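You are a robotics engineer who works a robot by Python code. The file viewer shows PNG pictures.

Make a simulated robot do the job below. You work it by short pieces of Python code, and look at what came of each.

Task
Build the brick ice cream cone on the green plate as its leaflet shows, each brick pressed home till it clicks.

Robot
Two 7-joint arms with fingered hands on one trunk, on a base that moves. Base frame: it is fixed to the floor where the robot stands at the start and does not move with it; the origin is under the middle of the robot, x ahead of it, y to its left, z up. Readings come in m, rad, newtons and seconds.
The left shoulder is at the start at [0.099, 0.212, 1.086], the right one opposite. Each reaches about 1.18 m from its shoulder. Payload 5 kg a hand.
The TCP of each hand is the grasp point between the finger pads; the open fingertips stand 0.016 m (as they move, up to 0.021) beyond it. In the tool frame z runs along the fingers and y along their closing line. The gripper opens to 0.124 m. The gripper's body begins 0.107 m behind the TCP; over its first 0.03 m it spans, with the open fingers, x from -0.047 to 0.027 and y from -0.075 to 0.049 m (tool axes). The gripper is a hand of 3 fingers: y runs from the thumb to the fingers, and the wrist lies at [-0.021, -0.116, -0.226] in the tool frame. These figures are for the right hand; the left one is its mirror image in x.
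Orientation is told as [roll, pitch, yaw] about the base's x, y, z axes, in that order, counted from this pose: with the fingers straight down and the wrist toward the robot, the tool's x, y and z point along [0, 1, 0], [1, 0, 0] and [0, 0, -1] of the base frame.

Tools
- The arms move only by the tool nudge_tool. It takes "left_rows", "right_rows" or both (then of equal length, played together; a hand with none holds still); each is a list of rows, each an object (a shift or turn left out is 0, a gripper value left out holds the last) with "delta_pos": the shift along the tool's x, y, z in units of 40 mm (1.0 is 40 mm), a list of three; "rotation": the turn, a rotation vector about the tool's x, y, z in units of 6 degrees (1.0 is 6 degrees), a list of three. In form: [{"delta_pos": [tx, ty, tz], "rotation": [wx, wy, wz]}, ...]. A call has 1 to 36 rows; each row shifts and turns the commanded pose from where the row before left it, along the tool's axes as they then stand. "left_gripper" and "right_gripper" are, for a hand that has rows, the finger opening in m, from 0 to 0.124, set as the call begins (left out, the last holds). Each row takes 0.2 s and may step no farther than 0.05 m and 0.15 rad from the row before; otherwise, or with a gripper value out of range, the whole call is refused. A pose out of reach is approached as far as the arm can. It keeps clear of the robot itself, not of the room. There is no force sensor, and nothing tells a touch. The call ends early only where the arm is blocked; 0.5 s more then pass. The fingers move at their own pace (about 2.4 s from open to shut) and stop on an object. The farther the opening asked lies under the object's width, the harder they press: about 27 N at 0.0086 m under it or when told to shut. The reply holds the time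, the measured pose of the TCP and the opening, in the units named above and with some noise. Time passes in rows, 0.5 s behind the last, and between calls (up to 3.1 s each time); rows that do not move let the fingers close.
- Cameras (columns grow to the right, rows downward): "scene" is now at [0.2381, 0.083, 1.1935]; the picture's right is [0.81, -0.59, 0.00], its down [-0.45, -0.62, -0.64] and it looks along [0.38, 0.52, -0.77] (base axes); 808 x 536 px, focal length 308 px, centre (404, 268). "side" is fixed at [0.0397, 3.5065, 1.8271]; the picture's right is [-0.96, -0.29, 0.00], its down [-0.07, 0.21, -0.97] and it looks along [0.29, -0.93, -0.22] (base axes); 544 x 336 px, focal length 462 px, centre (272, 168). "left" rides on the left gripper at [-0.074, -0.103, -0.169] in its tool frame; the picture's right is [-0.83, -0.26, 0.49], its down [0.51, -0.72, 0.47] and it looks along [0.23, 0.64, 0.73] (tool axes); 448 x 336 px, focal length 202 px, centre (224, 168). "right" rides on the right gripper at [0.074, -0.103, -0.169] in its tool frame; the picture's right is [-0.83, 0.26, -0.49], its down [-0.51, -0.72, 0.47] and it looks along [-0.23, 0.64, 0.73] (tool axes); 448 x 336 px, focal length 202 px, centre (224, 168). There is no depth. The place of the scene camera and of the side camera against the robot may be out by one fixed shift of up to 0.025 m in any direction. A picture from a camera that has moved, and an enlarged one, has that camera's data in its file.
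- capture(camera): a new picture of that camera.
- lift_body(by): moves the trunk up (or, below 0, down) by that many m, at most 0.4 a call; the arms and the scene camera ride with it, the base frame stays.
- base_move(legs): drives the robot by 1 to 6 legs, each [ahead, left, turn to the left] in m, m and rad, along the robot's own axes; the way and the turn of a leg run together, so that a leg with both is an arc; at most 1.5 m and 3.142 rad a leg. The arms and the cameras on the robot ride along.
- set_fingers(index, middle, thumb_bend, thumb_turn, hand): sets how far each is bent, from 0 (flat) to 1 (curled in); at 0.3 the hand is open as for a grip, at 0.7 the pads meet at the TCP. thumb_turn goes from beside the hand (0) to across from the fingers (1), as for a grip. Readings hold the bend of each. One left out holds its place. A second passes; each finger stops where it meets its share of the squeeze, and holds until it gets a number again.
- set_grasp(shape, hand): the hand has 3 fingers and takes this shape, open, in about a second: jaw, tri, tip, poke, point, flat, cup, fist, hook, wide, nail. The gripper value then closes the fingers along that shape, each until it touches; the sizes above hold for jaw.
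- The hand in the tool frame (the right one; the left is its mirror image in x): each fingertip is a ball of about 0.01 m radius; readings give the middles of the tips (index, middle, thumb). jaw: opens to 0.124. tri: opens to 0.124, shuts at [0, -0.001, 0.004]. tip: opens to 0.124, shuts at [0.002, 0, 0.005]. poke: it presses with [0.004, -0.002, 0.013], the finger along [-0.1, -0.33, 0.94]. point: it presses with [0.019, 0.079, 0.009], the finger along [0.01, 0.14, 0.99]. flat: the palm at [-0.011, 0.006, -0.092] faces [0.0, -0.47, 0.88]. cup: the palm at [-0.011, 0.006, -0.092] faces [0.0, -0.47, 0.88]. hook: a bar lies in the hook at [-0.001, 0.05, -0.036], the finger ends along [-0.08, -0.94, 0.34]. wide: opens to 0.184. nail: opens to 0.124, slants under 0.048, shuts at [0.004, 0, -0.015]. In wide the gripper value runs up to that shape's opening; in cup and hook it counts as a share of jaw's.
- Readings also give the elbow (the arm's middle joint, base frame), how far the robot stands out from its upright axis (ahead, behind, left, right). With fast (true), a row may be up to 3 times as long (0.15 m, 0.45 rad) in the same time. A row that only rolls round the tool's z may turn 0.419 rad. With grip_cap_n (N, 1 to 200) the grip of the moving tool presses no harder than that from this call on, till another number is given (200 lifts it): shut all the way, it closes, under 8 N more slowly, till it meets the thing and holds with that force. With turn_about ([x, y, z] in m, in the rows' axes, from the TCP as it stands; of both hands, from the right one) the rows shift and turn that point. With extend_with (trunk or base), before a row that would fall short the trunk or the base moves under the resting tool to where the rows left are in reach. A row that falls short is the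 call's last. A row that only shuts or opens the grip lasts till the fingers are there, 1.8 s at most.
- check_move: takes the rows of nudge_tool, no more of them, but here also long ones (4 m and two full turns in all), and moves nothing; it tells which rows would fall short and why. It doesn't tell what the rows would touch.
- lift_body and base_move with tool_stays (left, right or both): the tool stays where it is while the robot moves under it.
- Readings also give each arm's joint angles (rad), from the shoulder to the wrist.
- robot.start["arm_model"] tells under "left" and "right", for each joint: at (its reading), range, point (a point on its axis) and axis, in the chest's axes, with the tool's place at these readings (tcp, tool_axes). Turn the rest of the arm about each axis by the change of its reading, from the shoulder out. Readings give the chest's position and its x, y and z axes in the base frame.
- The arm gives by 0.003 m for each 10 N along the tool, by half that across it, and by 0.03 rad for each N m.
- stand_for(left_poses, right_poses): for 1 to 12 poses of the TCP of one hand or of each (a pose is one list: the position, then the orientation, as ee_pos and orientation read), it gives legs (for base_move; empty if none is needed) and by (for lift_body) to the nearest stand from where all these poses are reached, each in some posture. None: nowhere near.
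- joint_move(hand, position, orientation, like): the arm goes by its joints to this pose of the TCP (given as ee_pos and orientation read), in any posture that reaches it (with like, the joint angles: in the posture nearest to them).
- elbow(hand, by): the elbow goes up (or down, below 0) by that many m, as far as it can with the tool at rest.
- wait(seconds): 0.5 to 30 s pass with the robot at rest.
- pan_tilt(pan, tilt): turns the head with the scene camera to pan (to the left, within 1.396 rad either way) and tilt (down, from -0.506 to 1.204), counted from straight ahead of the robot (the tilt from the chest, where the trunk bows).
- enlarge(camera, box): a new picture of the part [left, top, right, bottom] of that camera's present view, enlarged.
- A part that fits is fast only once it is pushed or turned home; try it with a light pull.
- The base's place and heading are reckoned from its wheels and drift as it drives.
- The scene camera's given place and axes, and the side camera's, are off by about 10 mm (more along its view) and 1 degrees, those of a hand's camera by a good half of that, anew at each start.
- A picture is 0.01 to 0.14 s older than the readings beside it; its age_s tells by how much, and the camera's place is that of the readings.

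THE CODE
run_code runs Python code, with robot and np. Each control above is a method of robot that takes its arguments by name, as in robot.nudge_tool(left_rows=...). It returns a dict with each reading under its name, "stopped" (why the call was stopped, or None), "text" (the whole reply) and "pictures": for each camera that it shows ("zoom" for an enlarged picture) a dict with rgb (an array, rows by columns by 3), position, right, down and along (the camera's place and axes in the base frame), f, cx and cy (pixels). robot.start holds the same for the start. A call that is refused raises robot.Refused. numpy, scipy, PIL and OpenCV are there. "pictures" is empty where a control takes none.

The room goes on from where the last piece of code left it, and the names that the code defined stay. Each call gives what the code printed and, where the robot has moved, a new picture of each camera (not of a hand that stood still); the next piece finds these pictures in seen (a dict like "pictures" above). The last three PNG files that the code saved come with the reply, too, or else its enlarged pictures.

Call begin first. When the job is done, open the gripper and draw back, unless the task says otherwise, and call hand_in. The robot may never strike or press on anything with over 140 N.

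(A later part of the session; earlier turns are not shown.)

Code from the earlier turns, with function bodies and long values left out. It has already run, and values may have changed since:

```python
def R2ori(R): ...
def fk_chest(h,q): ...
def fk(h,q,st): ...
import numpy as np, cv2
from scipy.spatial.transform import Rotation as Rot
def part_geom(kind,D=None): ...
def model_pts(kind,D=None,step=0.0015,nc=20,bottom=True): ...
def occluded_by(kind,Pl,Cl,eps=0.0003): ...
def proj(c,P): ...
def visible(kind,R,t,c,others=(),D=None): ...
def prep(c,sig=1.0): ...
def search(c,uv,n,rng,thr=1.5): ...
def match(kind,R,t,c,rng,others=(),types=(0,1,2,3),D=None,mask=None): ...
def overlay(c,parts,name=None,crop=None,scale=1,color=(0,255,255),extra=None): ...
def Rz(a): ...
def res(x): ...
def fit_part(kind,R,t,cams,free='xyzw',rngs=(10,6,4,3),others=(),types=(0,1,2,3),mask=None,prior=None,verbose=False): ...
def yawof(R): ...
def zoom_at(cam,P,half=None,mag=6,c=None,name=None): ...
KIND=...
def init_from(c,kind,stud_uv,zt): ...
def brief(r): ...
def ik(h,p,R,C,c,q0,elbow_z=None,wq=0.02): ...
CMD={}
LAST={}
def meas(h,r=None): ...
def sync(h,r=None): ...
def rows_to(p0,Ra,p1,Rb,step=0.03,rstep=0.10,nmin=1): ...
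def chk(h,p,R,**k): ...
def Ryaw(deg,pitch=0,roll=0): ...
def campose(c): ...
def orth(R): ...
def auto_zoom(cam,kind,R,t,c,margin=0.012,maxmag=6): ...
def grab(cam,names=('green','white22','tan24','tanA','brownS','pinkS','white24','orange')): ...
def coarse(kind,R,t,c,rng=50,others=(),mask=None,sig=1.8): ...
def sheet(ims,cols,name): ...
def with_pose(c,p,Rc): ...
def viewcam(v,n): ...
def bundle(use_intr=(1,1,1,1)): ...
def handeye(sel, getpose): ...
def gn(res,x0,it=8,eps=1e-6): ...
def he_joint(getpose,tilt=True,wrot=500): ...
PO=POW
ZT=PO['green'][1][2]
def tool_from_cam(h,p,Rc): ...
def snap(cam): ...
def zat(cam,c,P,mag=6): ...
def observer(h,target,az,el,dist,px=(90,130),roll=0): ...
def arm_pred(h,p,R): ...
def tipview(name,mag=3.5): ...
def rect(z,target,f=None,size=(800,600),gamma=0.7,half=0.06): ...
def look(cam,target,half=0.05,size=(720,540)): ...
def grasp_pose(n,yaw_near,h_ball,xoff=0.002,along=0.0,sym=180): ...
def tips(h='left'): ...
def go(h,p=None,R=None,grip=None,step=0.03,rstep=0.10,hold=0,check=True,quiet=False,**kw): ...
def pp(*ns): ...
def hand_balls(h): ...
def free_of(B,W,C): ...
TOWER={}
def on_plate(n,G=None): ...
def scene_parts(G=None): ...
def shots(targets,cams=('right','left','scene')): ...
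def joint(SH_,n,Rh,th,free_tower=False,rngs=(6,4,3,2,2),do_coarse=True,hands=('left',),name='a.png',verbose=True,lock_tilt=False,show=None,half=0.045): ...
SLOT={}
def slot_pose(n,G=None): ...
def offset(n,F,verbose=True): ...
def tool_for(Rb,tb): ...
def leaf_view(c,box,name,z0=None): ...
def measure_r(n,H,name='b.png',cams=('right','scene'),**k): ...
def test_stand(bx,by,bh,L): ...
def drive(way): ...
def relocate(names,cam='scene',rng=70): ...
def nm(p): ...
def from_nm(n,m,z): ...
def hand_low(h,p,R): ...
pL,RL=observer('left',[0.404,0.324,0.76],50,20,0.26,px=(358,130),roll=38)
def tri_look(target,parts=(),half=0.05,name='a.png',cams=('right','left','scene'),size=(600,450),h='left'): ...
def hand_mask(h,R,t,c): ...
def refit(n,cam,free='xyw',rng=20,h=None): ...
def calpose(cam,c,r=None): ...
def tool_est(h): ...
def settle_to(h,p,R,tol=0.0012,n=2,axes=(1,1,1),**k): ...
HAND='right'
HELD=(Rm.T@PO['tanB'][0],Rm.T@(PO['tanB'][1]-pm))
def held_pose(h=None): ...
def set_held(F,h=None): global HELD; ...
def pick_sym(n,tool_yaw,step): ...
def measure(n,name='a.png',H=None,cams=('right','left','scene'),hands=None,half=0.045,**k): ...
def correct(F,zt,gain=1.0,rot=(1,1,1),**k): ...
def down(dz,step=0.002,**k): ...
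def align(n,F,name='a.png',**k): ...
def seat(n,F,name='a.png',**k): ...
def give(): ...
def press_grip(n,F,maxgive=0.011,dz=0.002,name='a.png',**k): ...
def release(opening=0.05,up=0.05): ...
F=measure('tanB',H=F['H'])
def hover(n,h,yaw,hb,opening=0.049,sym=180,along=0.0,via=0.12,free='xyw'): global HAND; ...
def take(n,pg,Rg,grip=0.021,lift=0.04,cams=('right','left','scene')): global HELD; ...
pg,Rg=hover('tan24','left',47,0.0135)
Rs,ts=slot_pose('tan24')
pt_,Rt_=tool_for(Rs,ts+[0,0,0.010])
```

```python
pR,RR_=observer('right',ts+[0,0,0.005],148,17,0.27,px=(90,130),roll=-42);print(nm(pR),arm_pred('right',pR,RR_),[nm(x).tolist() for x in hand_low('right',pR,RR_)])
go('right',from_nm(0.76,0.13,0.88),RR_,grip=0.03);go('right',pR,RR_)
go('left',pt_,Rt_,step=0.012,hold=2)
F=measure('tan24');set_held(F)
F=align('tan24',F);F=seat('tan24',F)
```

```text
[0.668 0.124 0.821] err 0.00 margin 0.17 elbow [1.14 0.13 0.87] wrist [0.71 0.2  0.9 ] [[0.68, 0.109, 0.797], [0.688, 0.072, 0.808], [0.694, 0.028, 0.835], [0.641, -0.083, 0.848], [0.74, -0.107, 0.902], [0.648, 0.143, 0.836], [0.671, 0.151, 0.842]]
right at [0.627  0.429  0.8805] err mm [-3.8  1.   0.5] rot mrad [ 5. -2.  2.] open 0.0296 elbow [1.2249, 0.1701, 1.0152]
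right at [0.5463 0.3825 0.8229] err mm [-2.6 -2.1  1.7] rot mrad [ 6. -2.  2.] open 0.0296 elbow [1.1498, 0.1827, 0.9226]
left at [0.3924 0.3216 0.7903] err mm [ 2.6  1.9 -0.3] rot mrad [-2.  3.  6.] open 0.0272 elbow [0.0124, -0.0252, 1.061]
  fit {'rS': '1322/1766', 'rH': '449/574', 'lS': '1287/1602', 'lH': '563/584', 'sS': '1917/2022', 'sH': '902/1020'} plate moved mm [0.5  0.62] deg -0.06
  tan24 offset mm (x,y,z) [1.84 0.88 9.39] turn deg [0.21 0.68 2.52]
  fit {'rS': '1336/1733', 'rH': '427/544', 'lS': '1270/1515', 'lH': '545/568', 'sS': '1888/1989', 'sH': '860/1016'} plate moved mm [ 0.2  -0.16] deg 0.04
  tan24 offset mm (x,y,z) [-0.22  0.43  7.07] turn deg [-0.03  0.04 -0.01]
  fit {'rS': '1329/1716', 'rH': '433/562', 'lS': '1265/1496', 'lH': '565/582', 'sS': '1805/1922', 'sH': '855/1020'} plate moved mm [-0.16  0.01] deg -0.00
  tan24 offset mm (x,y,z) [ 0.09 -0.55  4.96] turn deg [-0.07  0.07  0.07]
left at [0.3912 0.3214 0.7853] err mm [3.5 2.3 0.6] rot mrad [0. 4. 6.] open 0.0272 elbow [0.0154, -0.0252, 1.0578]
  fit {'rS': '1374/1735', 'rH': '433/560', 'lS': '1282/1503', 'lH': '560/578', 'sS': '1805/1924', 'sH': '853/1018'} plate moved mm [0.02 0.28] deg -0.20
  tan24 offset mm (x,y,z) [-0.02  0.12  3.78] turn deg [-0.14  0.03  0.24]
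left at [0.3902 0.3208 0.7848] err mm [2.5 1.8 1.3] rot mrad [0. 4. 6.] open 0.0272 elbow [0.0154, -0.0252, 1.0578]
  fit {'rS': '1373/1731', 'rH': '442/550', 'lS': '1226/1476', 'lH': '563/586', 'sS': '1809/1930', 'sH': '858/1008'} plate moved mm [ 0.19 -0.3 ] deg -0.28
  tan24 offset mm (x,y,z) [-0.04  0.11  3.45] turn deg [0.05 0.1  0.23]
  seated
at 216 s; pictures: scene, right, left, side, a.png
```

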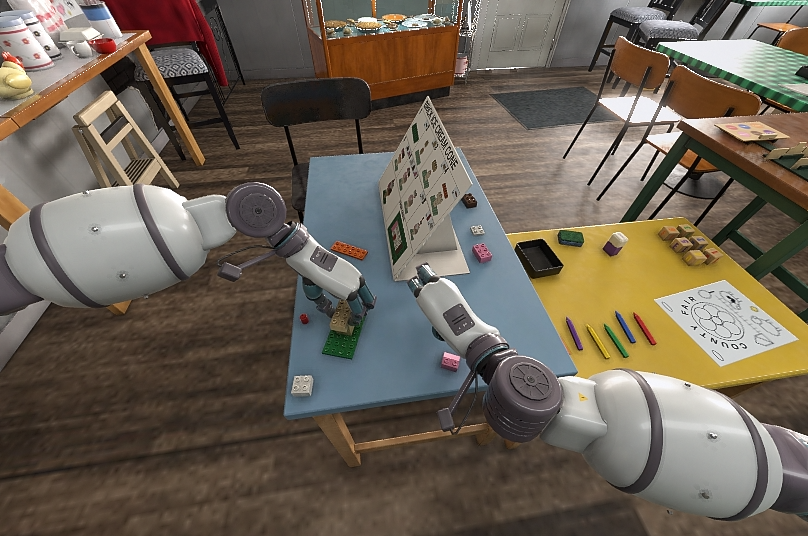

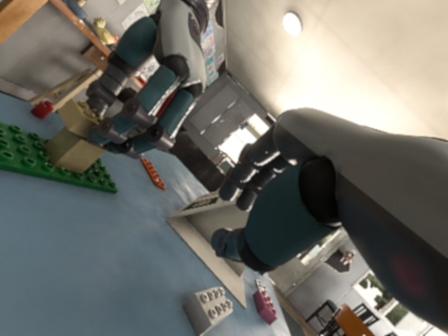

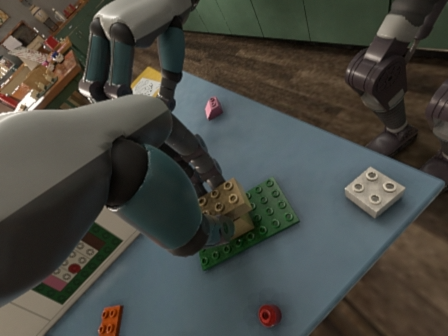

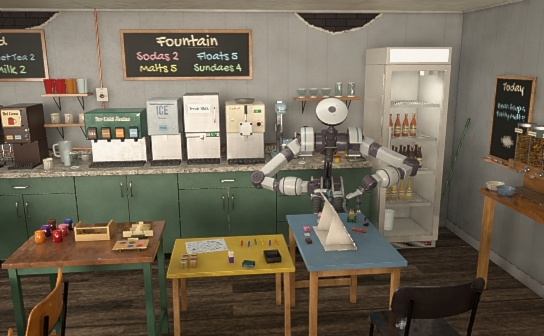

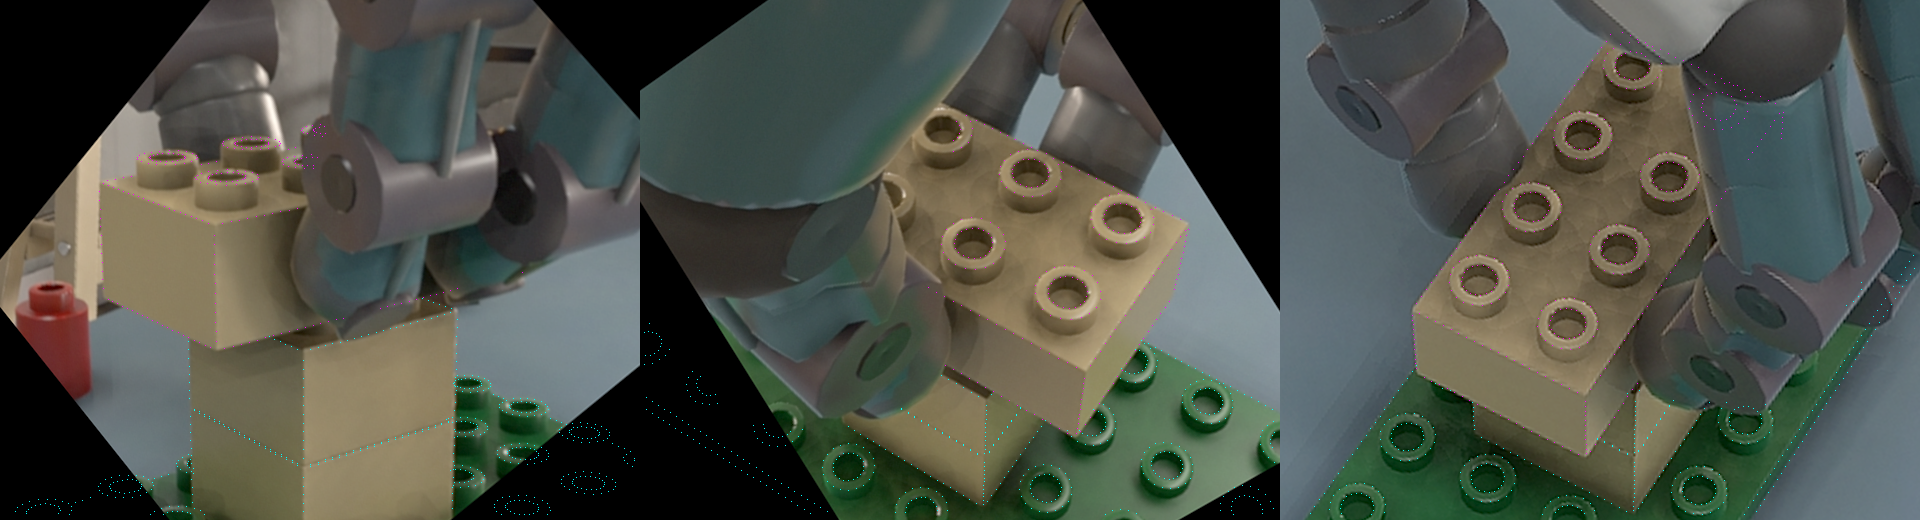

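```python
F=press_grip('tan24',F)
if F['d'][2]<0.0003:
    down(max(0.0005,0.0105-give()));release()
    F=measure('tan24',H=F['H'],name='b.png');PO['green']=F['G']
```

```text
tan24 offset mm (x,y,z) [-0.03  0.13  3.2 ] turn deg [-0.42 -0.05  0.24]
   give 1.7 mm, slip 0.4 mm, plate [ 0.5 -0.4]
  tan24 offset mm (x,y,z) [-0.01  0.15  2.78] turn deg [-0.75 -0.08  0.24]
   give 3.2 mm, slip 0.5 mm, plate [ 0.4 -0.6]
  tan24 offset mm (x,y,z) [-0.07  0.2   1.36] turn deg [-0.42 -0.16  0.23]
   give 3.0 mm, slip 0.8 mm, plate [ 0.6 -1. ]
  tan24 offset mm (x,y,z) [0.01 0.14 0.  ] turn deg [-0.23 -0.06  0.27]
   give 4.1 mm, slip 0.7 mm, plate [ 0.2 -0.9]
  tan24 offset mm (x,y,z) [0.01 0.1  0.02] turn deg [-0.26 -0.08  0.27]
   give 6.0 mm, slip 0.8 mm, plate [ 0.2 -0.9]
  tan24 offset mm (x,y,z) [-0.04  0.14 -0.03] turn deg [-0.21 -0.1   0.27]
   give 7.3 mm, slip 1.1 mm, plate [-0.1 -0.7]
left at [0.3914 0.3207 0.7782] err mm [3.7 1.7 9.9] rot mrad [6. 0. 5.] open 0.029 elbow [0.0172, -0.0227, 1.0574]
left at [0.3885 0.3206 0.8267] err mm [ 0.8  1.6 -0.6] rot mrad [-2.  5.  7.] open 0.0506 elbow [0.0085, -0.0231, 1.078]
  fit {'rS': '1471/1786', 'rH': '740/998', 'lS': '1201/1539', 'lH': '731/784', 'sS': '2091/2176', 'sH': '904/1012'} plate moved mm [-0.36 -0.38] deg -0.24
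  tan24 offset mm (x,y,z) [-0.14  0.16  0.03] turn deg [-0.2   0.1   0.32]
at 225 s; pictures: scene, left, side, a.png, b.png
```

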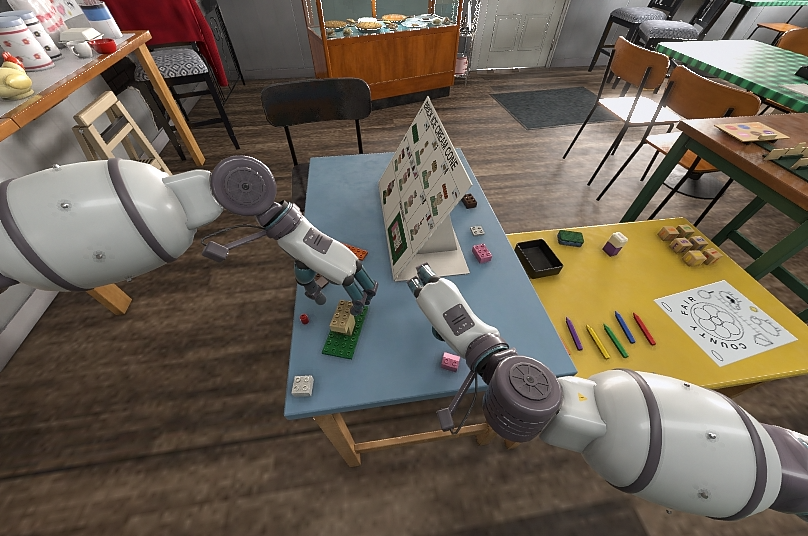

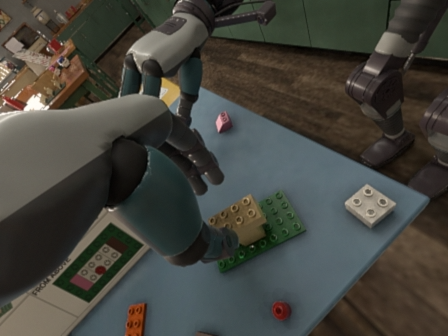

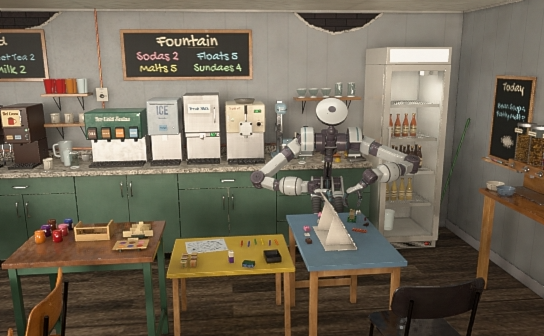

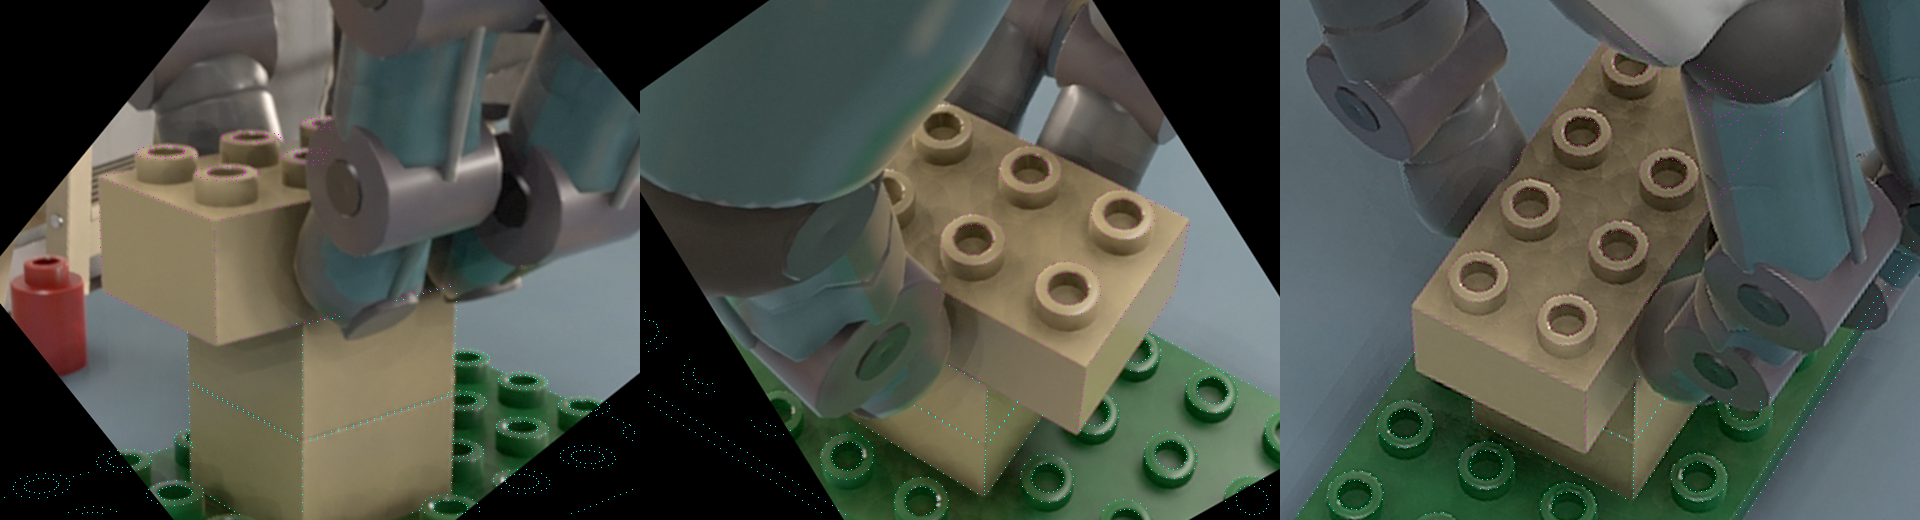

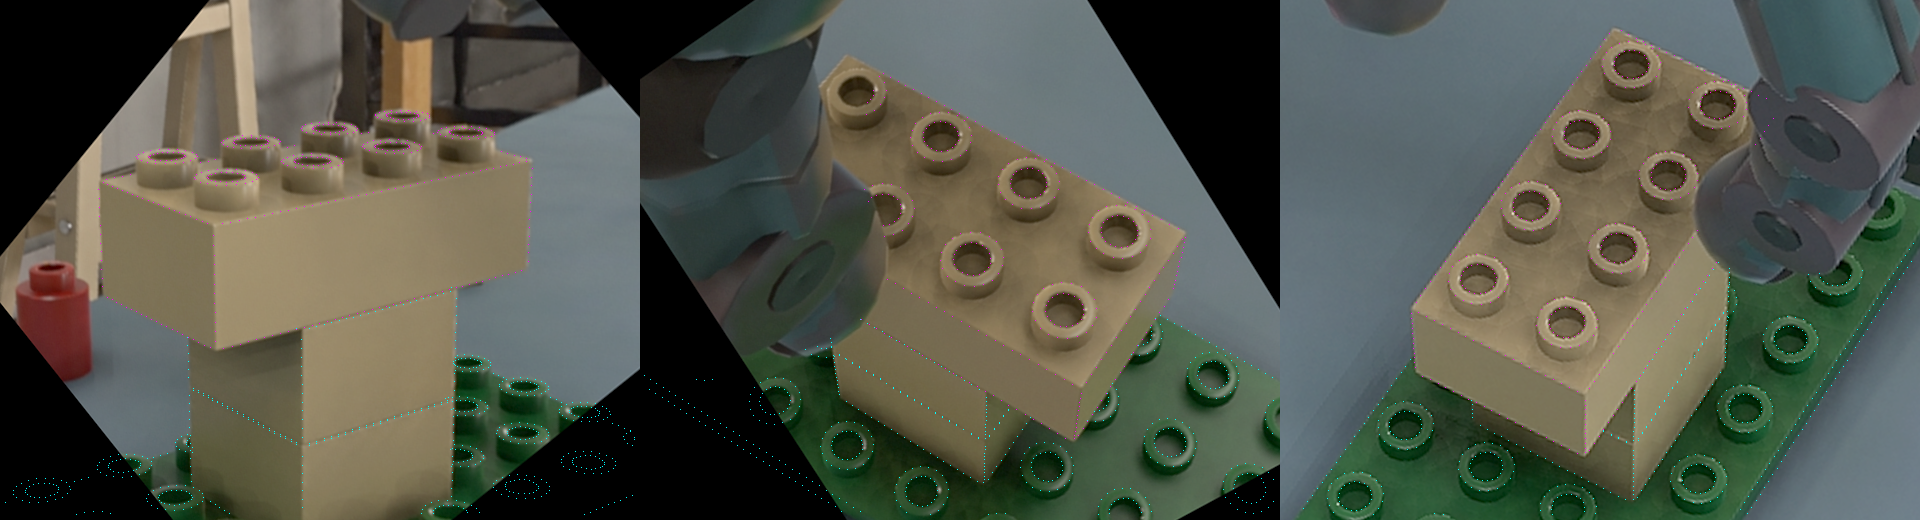

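```python
TOWER['tan24']=SLOT['tan24']
go('left',[0.385,0.335,0.865],Ryaw(55))
def side_view(h='left',cam='right',half=0.045):
    pm,Rm=tool_est(h);c=look(cam,pm,half,size=(600,450));im=c['rgb']
    for tp in LAST['r'][h+'_fingertips']:
        u,v=proj(c,pm+Rm@tp);cv2.drawMarker(im,(int(u),int(v)),(255,0,255),cv2.MARKER_CROSS,12,1)
    for zz in(-0.01,0,0.01,0.015):
        a=proj(c,np.array([pm+Rm@[0,-0.0157,zz],pm+Rm@[0,0.0157,zz]]));cv2.line(im,tuple(a[0].astype(int)),tuple(a[1].astype(int)),(0,255,255),1)
    print(LAST['r'][h+'_shape'],LAST['r'][h+'_opening'],LAST['r'][h+'_fingertips']);return im
ims=[]
LAST['r']=robot.set_grasp(shape='nail',hand='left')
for o in(0.042,0.031,0.025):
    go('left',grip=o,hold=10,quiet=True);ims.append(side_view())
LAST['r']=robot.set_grasp(shape='tip',hand='left')
go('left',grip=0.031,hold=12,quiet=True);ims.append(side_view())
LAST['r']=robot.set_grasp(shape='jaw',hand='left')
for o in(0.031,0.0):
    go('left',grip=o,hold=12,quiet=True);ims.append(side_view())
sheet(ims,3,'a.png')
```

```text
left at [0.3887 0.3379 0.8656] err mm [3.7 2.9 0.6] rot mrad [ 6. -0.  5.] open 0.0506 elbow [-0.0089, -0.061, 1.0947]
nail 0.0425 [[-0.0034, 0.0313, -0.014], [0.0126, -0.0038, -0.0571], [-0.0026, -0.0321, -0.0171]]
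nail 0.0302 [[-0.0047, 0.025, -0.0158], [0.0126, -0.0038, -0.0571], [-0.0031, -0.0267, -0.0156]]
nail 0.0243 [[-0.0048, 0.0226, -0.014], [0.0126, -0.0038, -0.0571], [-0.0028, -0.0227, -0.0159]]
tip 0.0309 [[-0.0008, 0.0253, 0.005], [0.0138, -0.0045, -0.0557], [0.0004, -0.0256, 0.0029]]
jaw 0.0302 [[-0.0081, 0.0245, 0.005], [0.0161, 0.025, 0.0041], [0.0002, -0.0265, 0.0037]]
jaw 0.0 [[-0.0083, 0.0085, 0.005], [0.016, 0.002, 0.0028], [0.0008, -0.0021, 0.0021]]
at 253 s; pictures: scene, left, side, a.png
```

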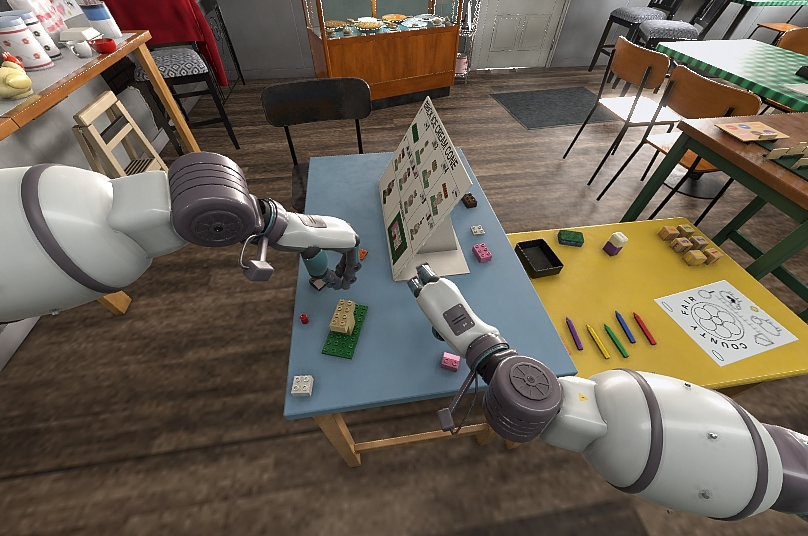

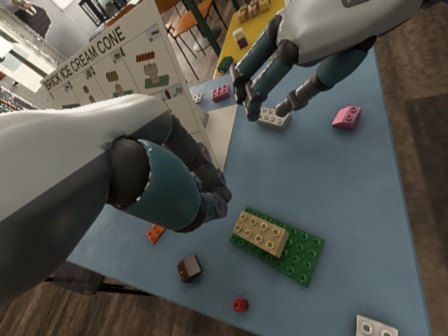

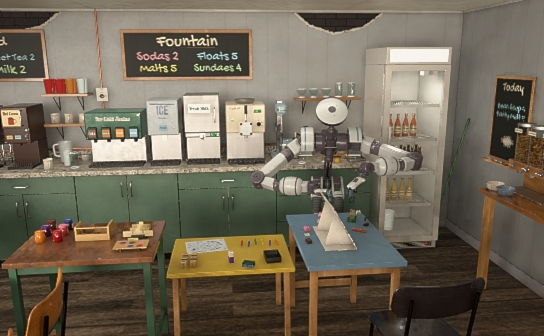

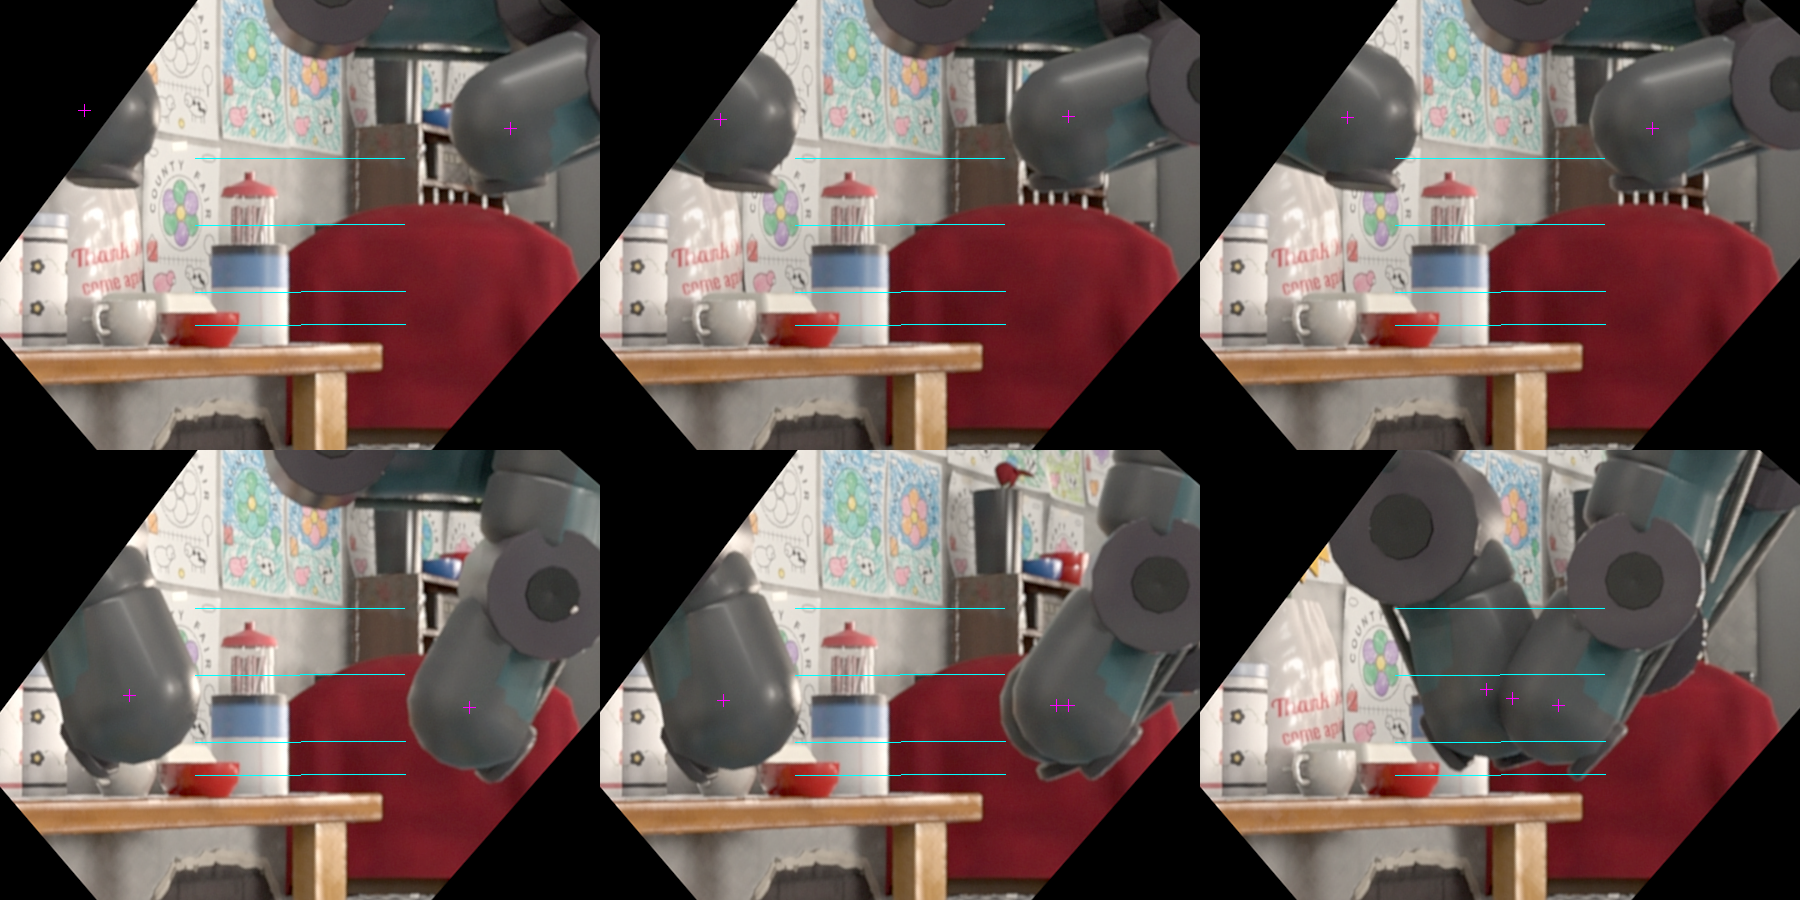

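```python
go('left',grip=0.06,hold=6,quiet=True)
LAST['r']=robot.set_grasp(shape='nail',hand='left')
def nail_pose(n,yaw,h,sym=180):
    R,t=PO[n];y=np.degrees(yawof(R))+90;y=y+sym*np.round((yaw-y)/sym);Rt=Ryaw(y)
    xo=-0.0037 if h=='left' else 0.0037
    return np.r_[t[:2],ZT-0.0003-0.005]-Rt[:,0]*xo,Rt
pg,Rg=nail_pose('orange',82,'left')
go('left',np.r_[pg[:2],0.865],Rg,grip=0.043,hold=6)
settle_to('left',pg+[0,0,0.03],Rg,step=0.02,n=1)
print(LAST['r']['left_fingertips'])
R2,t2=refit('orange','left');refit('orange','scene');refit('orange','right',h='left')
tri_look(PO['orange'][1]+[0,0,0.015],pp('orange'),h='left',half=0.07);
```

```text
left at [0.2999 0.5452 0.8651] err mm [0.1 2.9 0.1] rot mrad [-0. -2.  9.] open 0.0423 elbow [0.0462, 0.0497, 1.0819]
left at [0.2973 0.5437 0.7448] err mm [-2.5  1.4 -0.1] rot mrad [-0. -2.  9.] open 0.0423 elbow [0.0559, 0.0436, 1.0284]
   trimmed [ 1.7 -1.5 -0.5] -> [ 1.2 -0.3 -1.5]
[[-0.0035, 0.0312, -0.0145], [0.013, -0.0037, -0.0567], [-0.0025, -0.032, -0.0157]]
  refit orange left [ 1.1 -0.4  0. ] 0.02 [(403, 438, 0.37)]
  refit orange scene [0.1 0.1 0. ] -0.07 [(464, 482, 0.14)]
  refit orange right [0.7 1.8 0. ] 0.04 [(522, 675, 0.46)]
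at 264 s; pictures: scene, left, side, a.png
```

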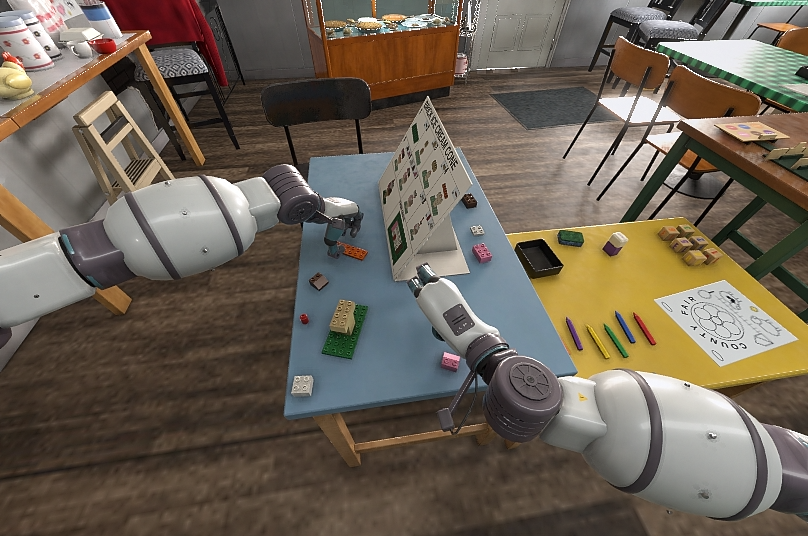

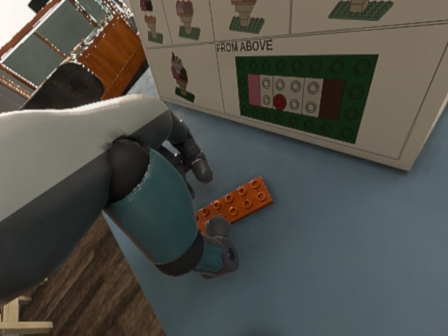

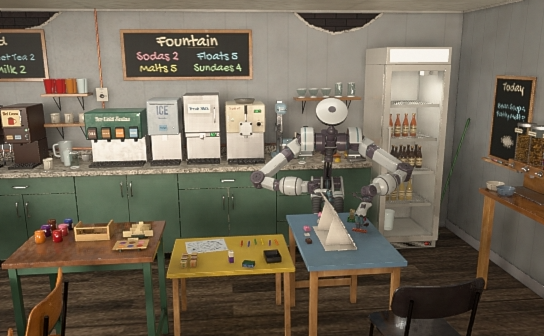

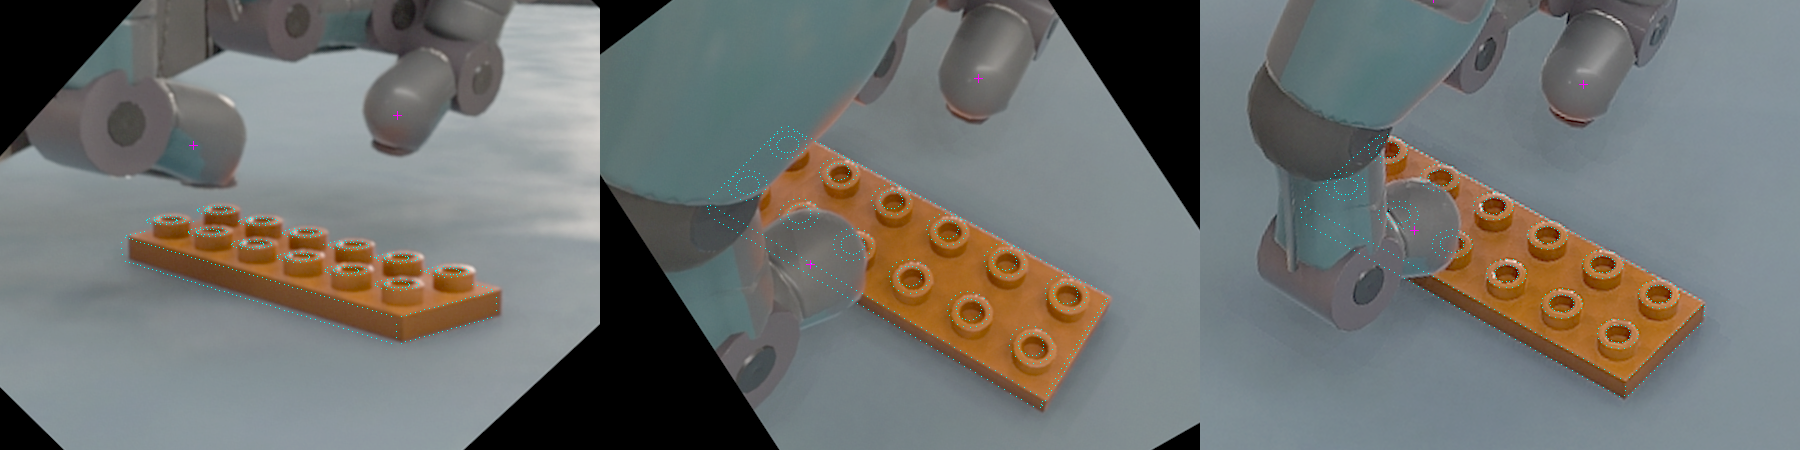

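```python
PO['orange']=(R2,(t2+PO['orange'][1])/2);pg,Rg=nail_pose('orange',82,'left');HAND='left'
go('left',CMD['left'][0]+pg+[0,0,0.004]-tool_est('left')[0],step=0.008,hold=2);print(((tool_est('left')[0]-pg)*1000).round(1))
for i in range(3):
    down(0.0015,quiet=True);print(((tool_est('left')[0]-pg)*1000).round(1),'cmd',((CMD['left'][0]-pg)*1000).round(1))
i1=tri_look(PO['orange'][1]+[0,0,0.01],pp('orange'),name=None,half=0.06)
r=go('left',grip=0.0,hold=8,grip_cap_n=10);print(r['left_fingertips'])
i2=tri_look(PO['orange'][1]+[0,0,0.01],pp('orange'),name=None,half=0.06)
pm,Rm=tool_est('left');HELD=(Rm.T@PO['orange'][0],Rm.T@(PO['orange'][1]-pm))
r=go('left',CMD['left'][0]+[0,0,0.009],step=0.003,hold=2);print(r['left_fingertips'])
i3=tri_look(PO['orange'][1]+[0,0,0.01],[(KIND['orange'],*held_pose())],name=None,half=0.06);sheet(i1+i2+i3,3,'a.png')
```

```text
left at [0.3024 0.5435 0.7199] err mm [1.6 2.6 0. ] rot mrad [-0. -2.  9.] open 0.0423 elbow [0.0655, 0.0434, 1.0183]
[2.2 1.4 4.6]
[ 1.  -0.   2.6] cmd [ 0.5 -1.2  3.4]
[ 0.6 -0.4  0.7] cmd [ 0.5 -1.2  1.9]
[2.4 0.7 0.2] cmd [ 0.5 -1.2  0.4]
left at [0.3019 0.5422 0.7161] err mm [1.1 1.3 0.7] rot mrad [-0. -4.  9.] open 0.0238 elbow [0.0622, 0.0474, 1.0191]
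[[-0.0051, 0.0212, -0.0148], [0.0126, -0.0035, -0.0706], [-0.003, -0.025, -0.0162]]
left at [0.3012 0.5435 0.7224] err mm [ 0.4  2.6 -2. ] rot mrad [-0. -2.  9.] open 0.0233 elbow [0.061, 0.0412, 1.025]
[[-0.0051, 0.0212, -0.0148], [0.0126, -0.0035, -0.0706], [-0.003, -0.025, -0.0162]]
at 271 s; pictures: scene, left, side, a.png
```

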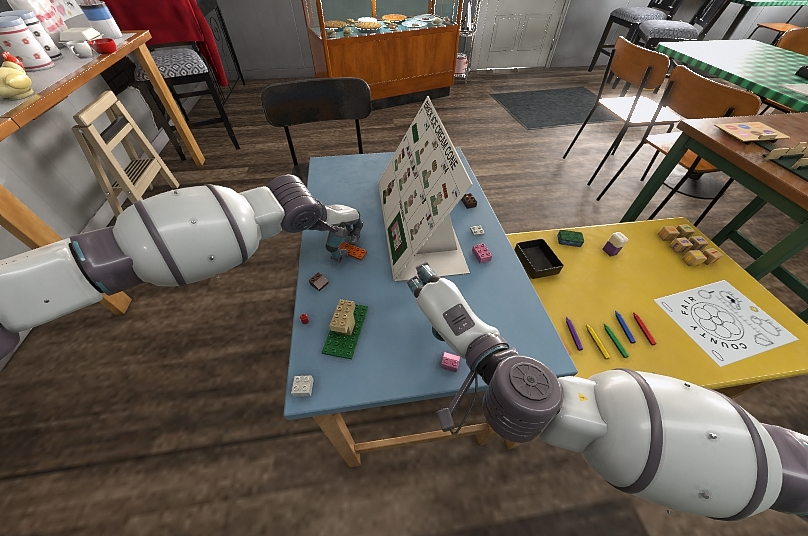

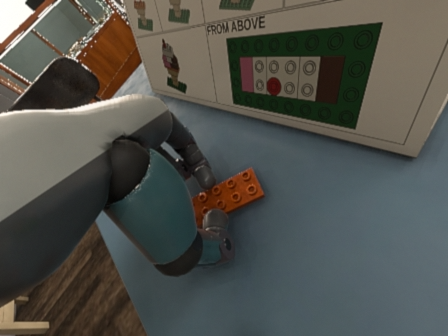

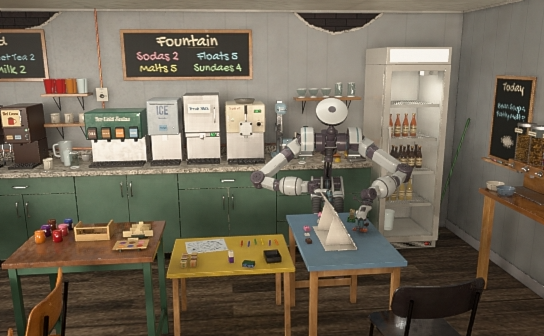

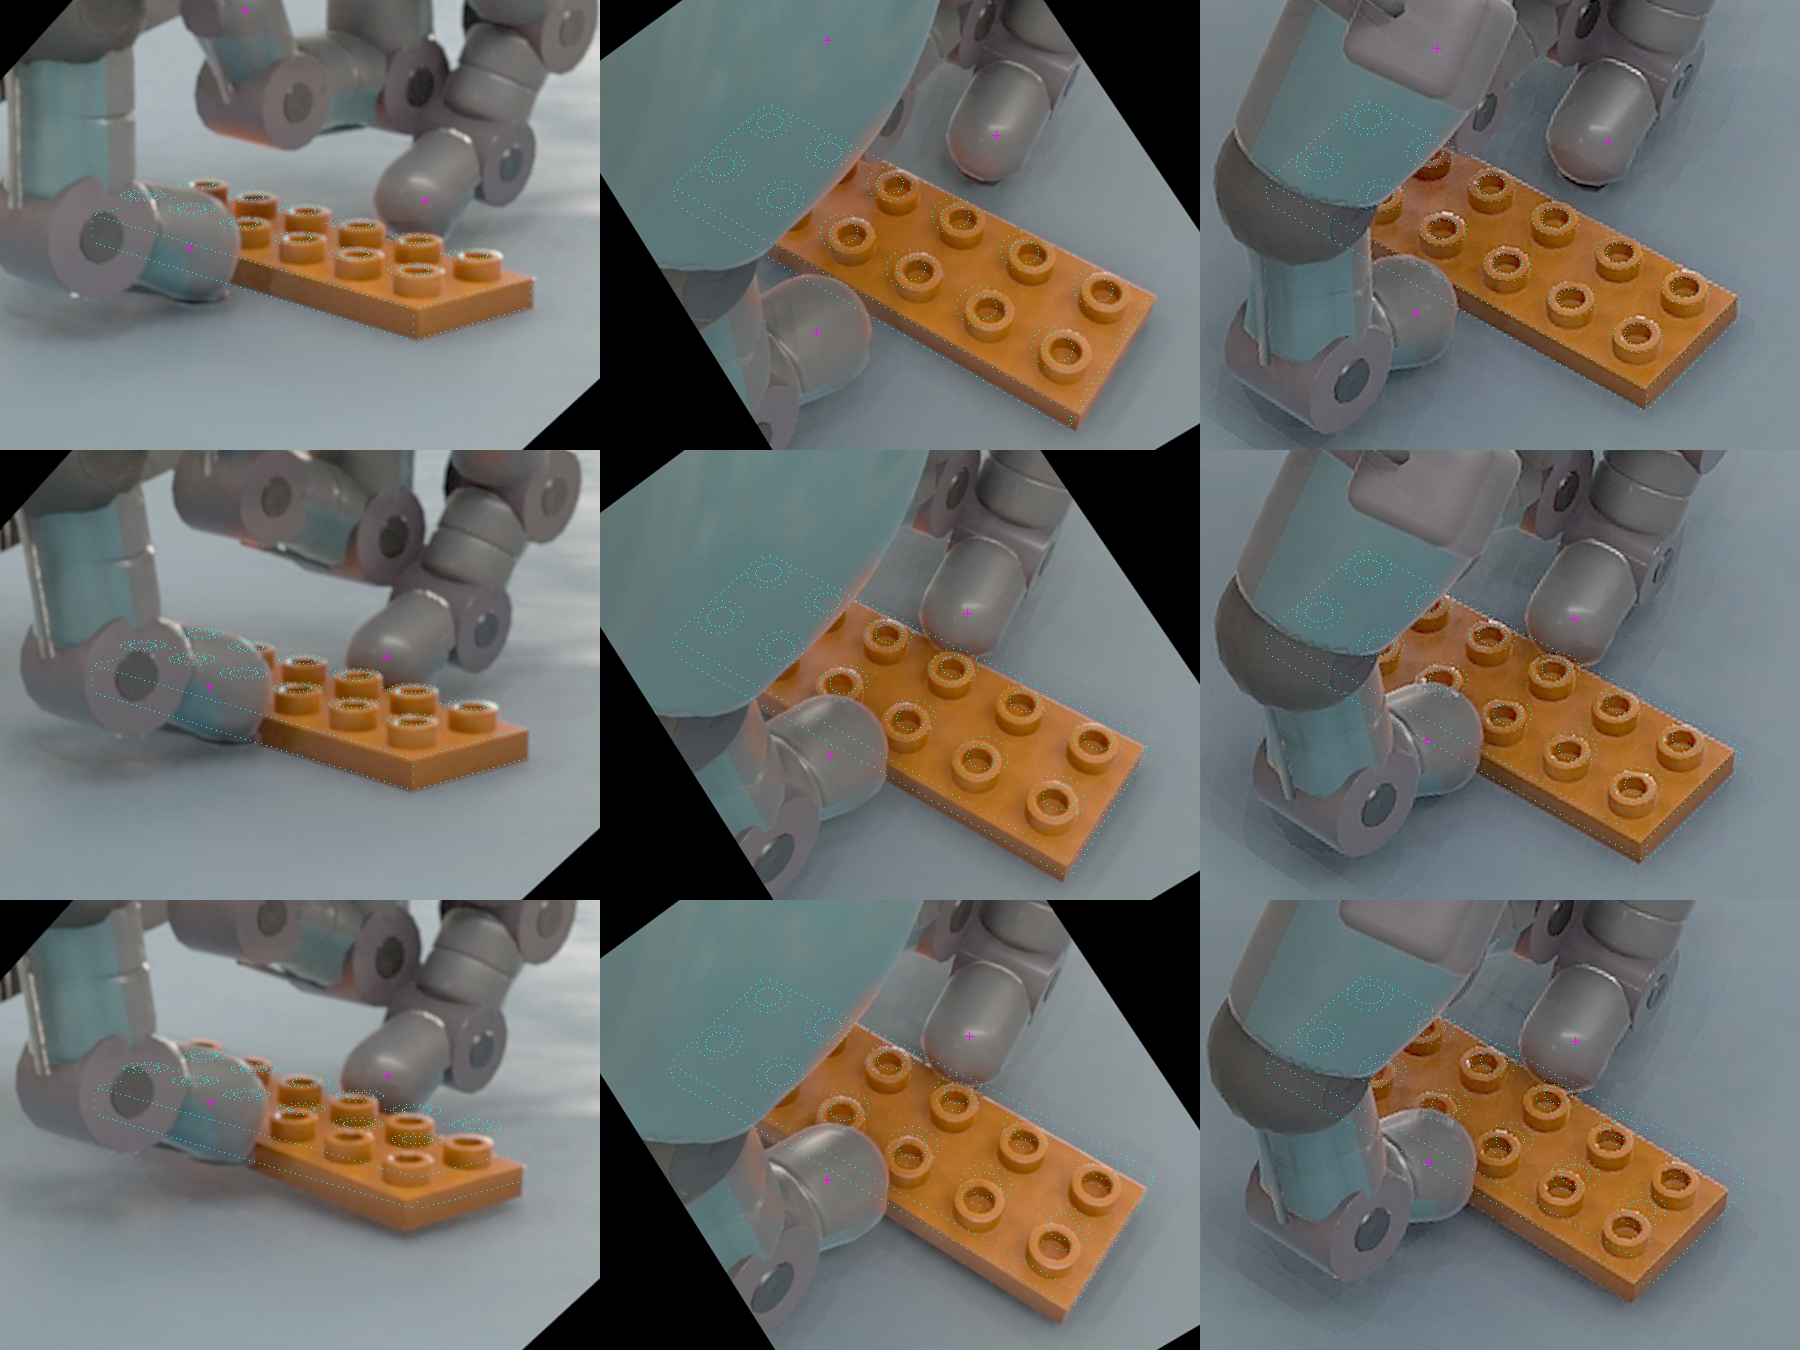

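```python
go('left',CMD['left'][0]+[0,0,0.012],step=0.004,hold=3)
def fit_inhand(n,cams=('left','scene','right'),angs=range(-12,13,3),axis=1,name='a.png'):
    Rh,th=held_pose();pm,Rm=tool_est(HAND);B=hand_balls(HAND)
    Z=[s['z'][0] for s in shots([(th+[0,0,0.003],max(0.03,KIND[n][1]*0.008+0.008))],cams=cams)]
    mk=lambda R,t,c:(lambda P,K: free_of(B,P@R.T+t,np.array(c['position'])))
    best=None;c=Z[0]
    for a in angs:
        R=Rot.from_rotvec(Rm[:,axis]*np.radians(a)).as_matrix()@Rh
        t,inf=coarse(KIND[n],R,th,c,rng=20,mask=mk(R,th,c))
        R,t,info=fit_part(KIND[n],R,t,[c],free='xyzuvw',rngs=(7,5,4,3,2),mask=mk(R,t,c))
        if best is None or info[0][0]>best[0]: best=(info[0][0],R,t,info,a)
    _,R,t,info,a=best;print('  in hand',a,info,'shift in tool mm',(Rm.T@(t-th)*1000).round(1),'turn in tool deg',np.degrees(Rm.T@Rot.from_matrix(R@Rh.T).as_rotvec()).round(1))
    if name: sheet([overlay(rect(z,t,half=0.06,size=(600,450)),[(KIND[n],R,t)]) for z in Z],3,name)
    return (Rm.T@R,Rm.T@(t-pm))
H2=fit_inhand('orange');print(H2[1],LAST['r']['left_opening'])
```

```text
left at [0.3015 0.544  0.7365] err mm [0.7 3.1 0.1] rot mrad [-0. -2.  9.] open 0.0233 elbow [0.06, 0.0461, 1.0279]
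  in hand -9 [(378, 408, 0.29)] shift in tool mm [ 0.6 -1.6  0.5] turn in tool deg [-0.9  4.6  0.5]
[-0.0018 -0.0018 -0.0034] 0.0233
at 272 s; pictures: scene, left, side, a.png
```

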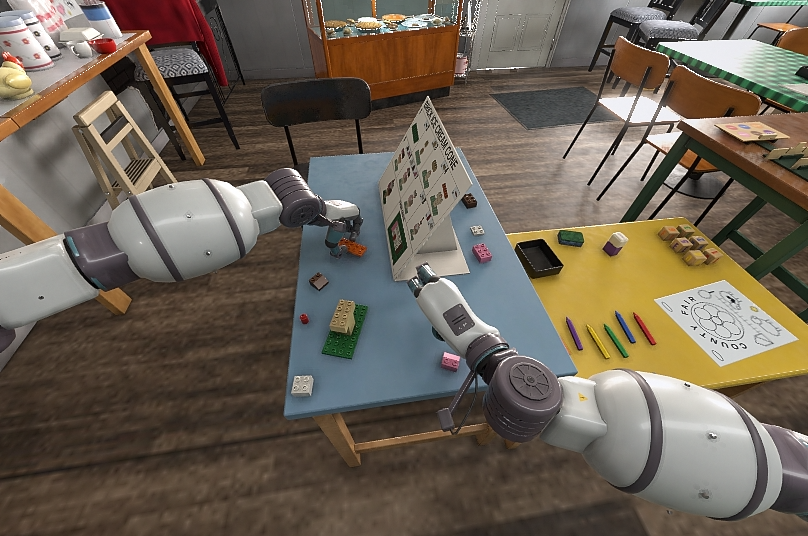

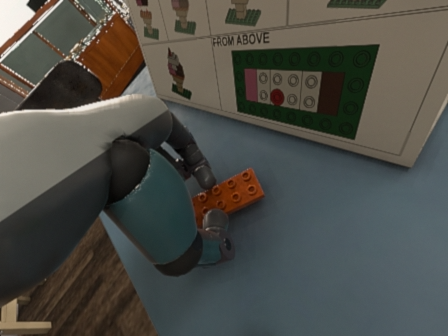

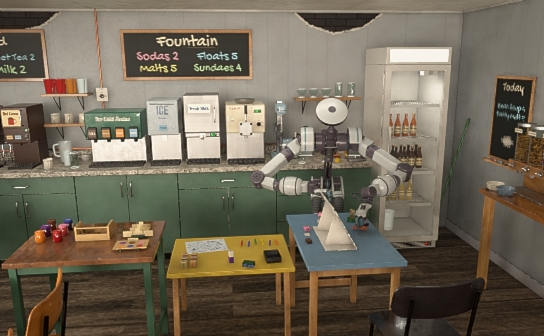

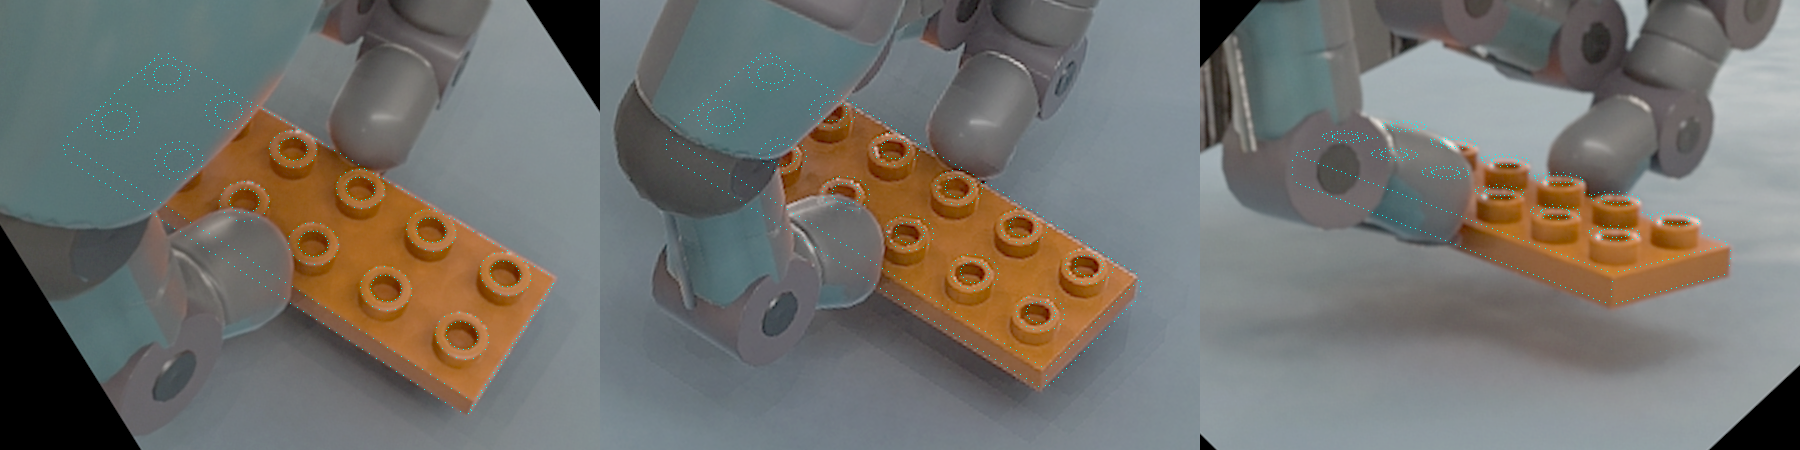

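```python
HELD=H2
print(pick_sym('orange',5,180))
Rs,ts=slot_pose('orange');pt_,Rt_=tool_for(Rs,ts+[0,0,0.010]);print(pt_,np.degrees(R2ori(Rt_)))
go('left',np.r_[CMD['left'][0][:2],pt_[2]+0.025],step=0.008)
HELD=fit_inhand('orange',angs=(-3,0,3),name=None)
go('left',pt_+[0,0,0.02],Rt_,step=0.012,rstep=0.05,hold=2)
HELD=fit_inhand('orange',angs=(-3,0,3),name='b.png')
pt_,Rt_=tool_for(Rs,ts+[0,0,0.011])
go('left',pt_,Rt_,step=0.006,hold=2)
F=measure('orange');set_held(F)
```

```text
1.0846471272298004
[0.3913 0.3245 0.7907] [-4.7369  0.9055  6.0846]
left at [0.3027 0.5433 0.8151] err mm [ 1.9  2.4 -0.6] rot mrad [ 2. -2.  9.] open 0.0233 elbow [0.0468, 0.0448, 1.0576]
  in hand 0 [(378, 398, 0.29)] shift in tool mm [0.2 0.7 0.9] turn in tool deg [-0.6  1.3 -0.9]
left at [0.3936 0.3266 0.8104] err mm [ 2.3  2.1 -0.3] rot mrad [-7. -1.  2.] open 0.0233 elbow [0.0218, -0.0061, 1.0659]
  in hand -3 [(366, 389, 0.29)] shift in tool mm [-0.3 -0.7 -0.6] turn in tool deg [0.2 0.6 0.1]
left at [0.3939 0.3269 0.7929] err mm [2.6 2.4 1. ] rot mrad [-4.  4.  7.] open 0.0233 elbow [0.0253, 0.0023, 1.0567]
  fit {'rS': '1920/2516', 'rH': '555/919', 'lS': '1397/2086', 'lH': '702/760', 'sS': '2046/2316', 'sH': '1098/1350'} plate moved mm [-0.53 -0.03] deg -0.01
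  orange offset mm (x,y,z) [ 3.06  2.27 11.12] turn deg [-0.28  0.06  0.27]
at 282 s; pictures: scene, left, side, b.png, a.png
```

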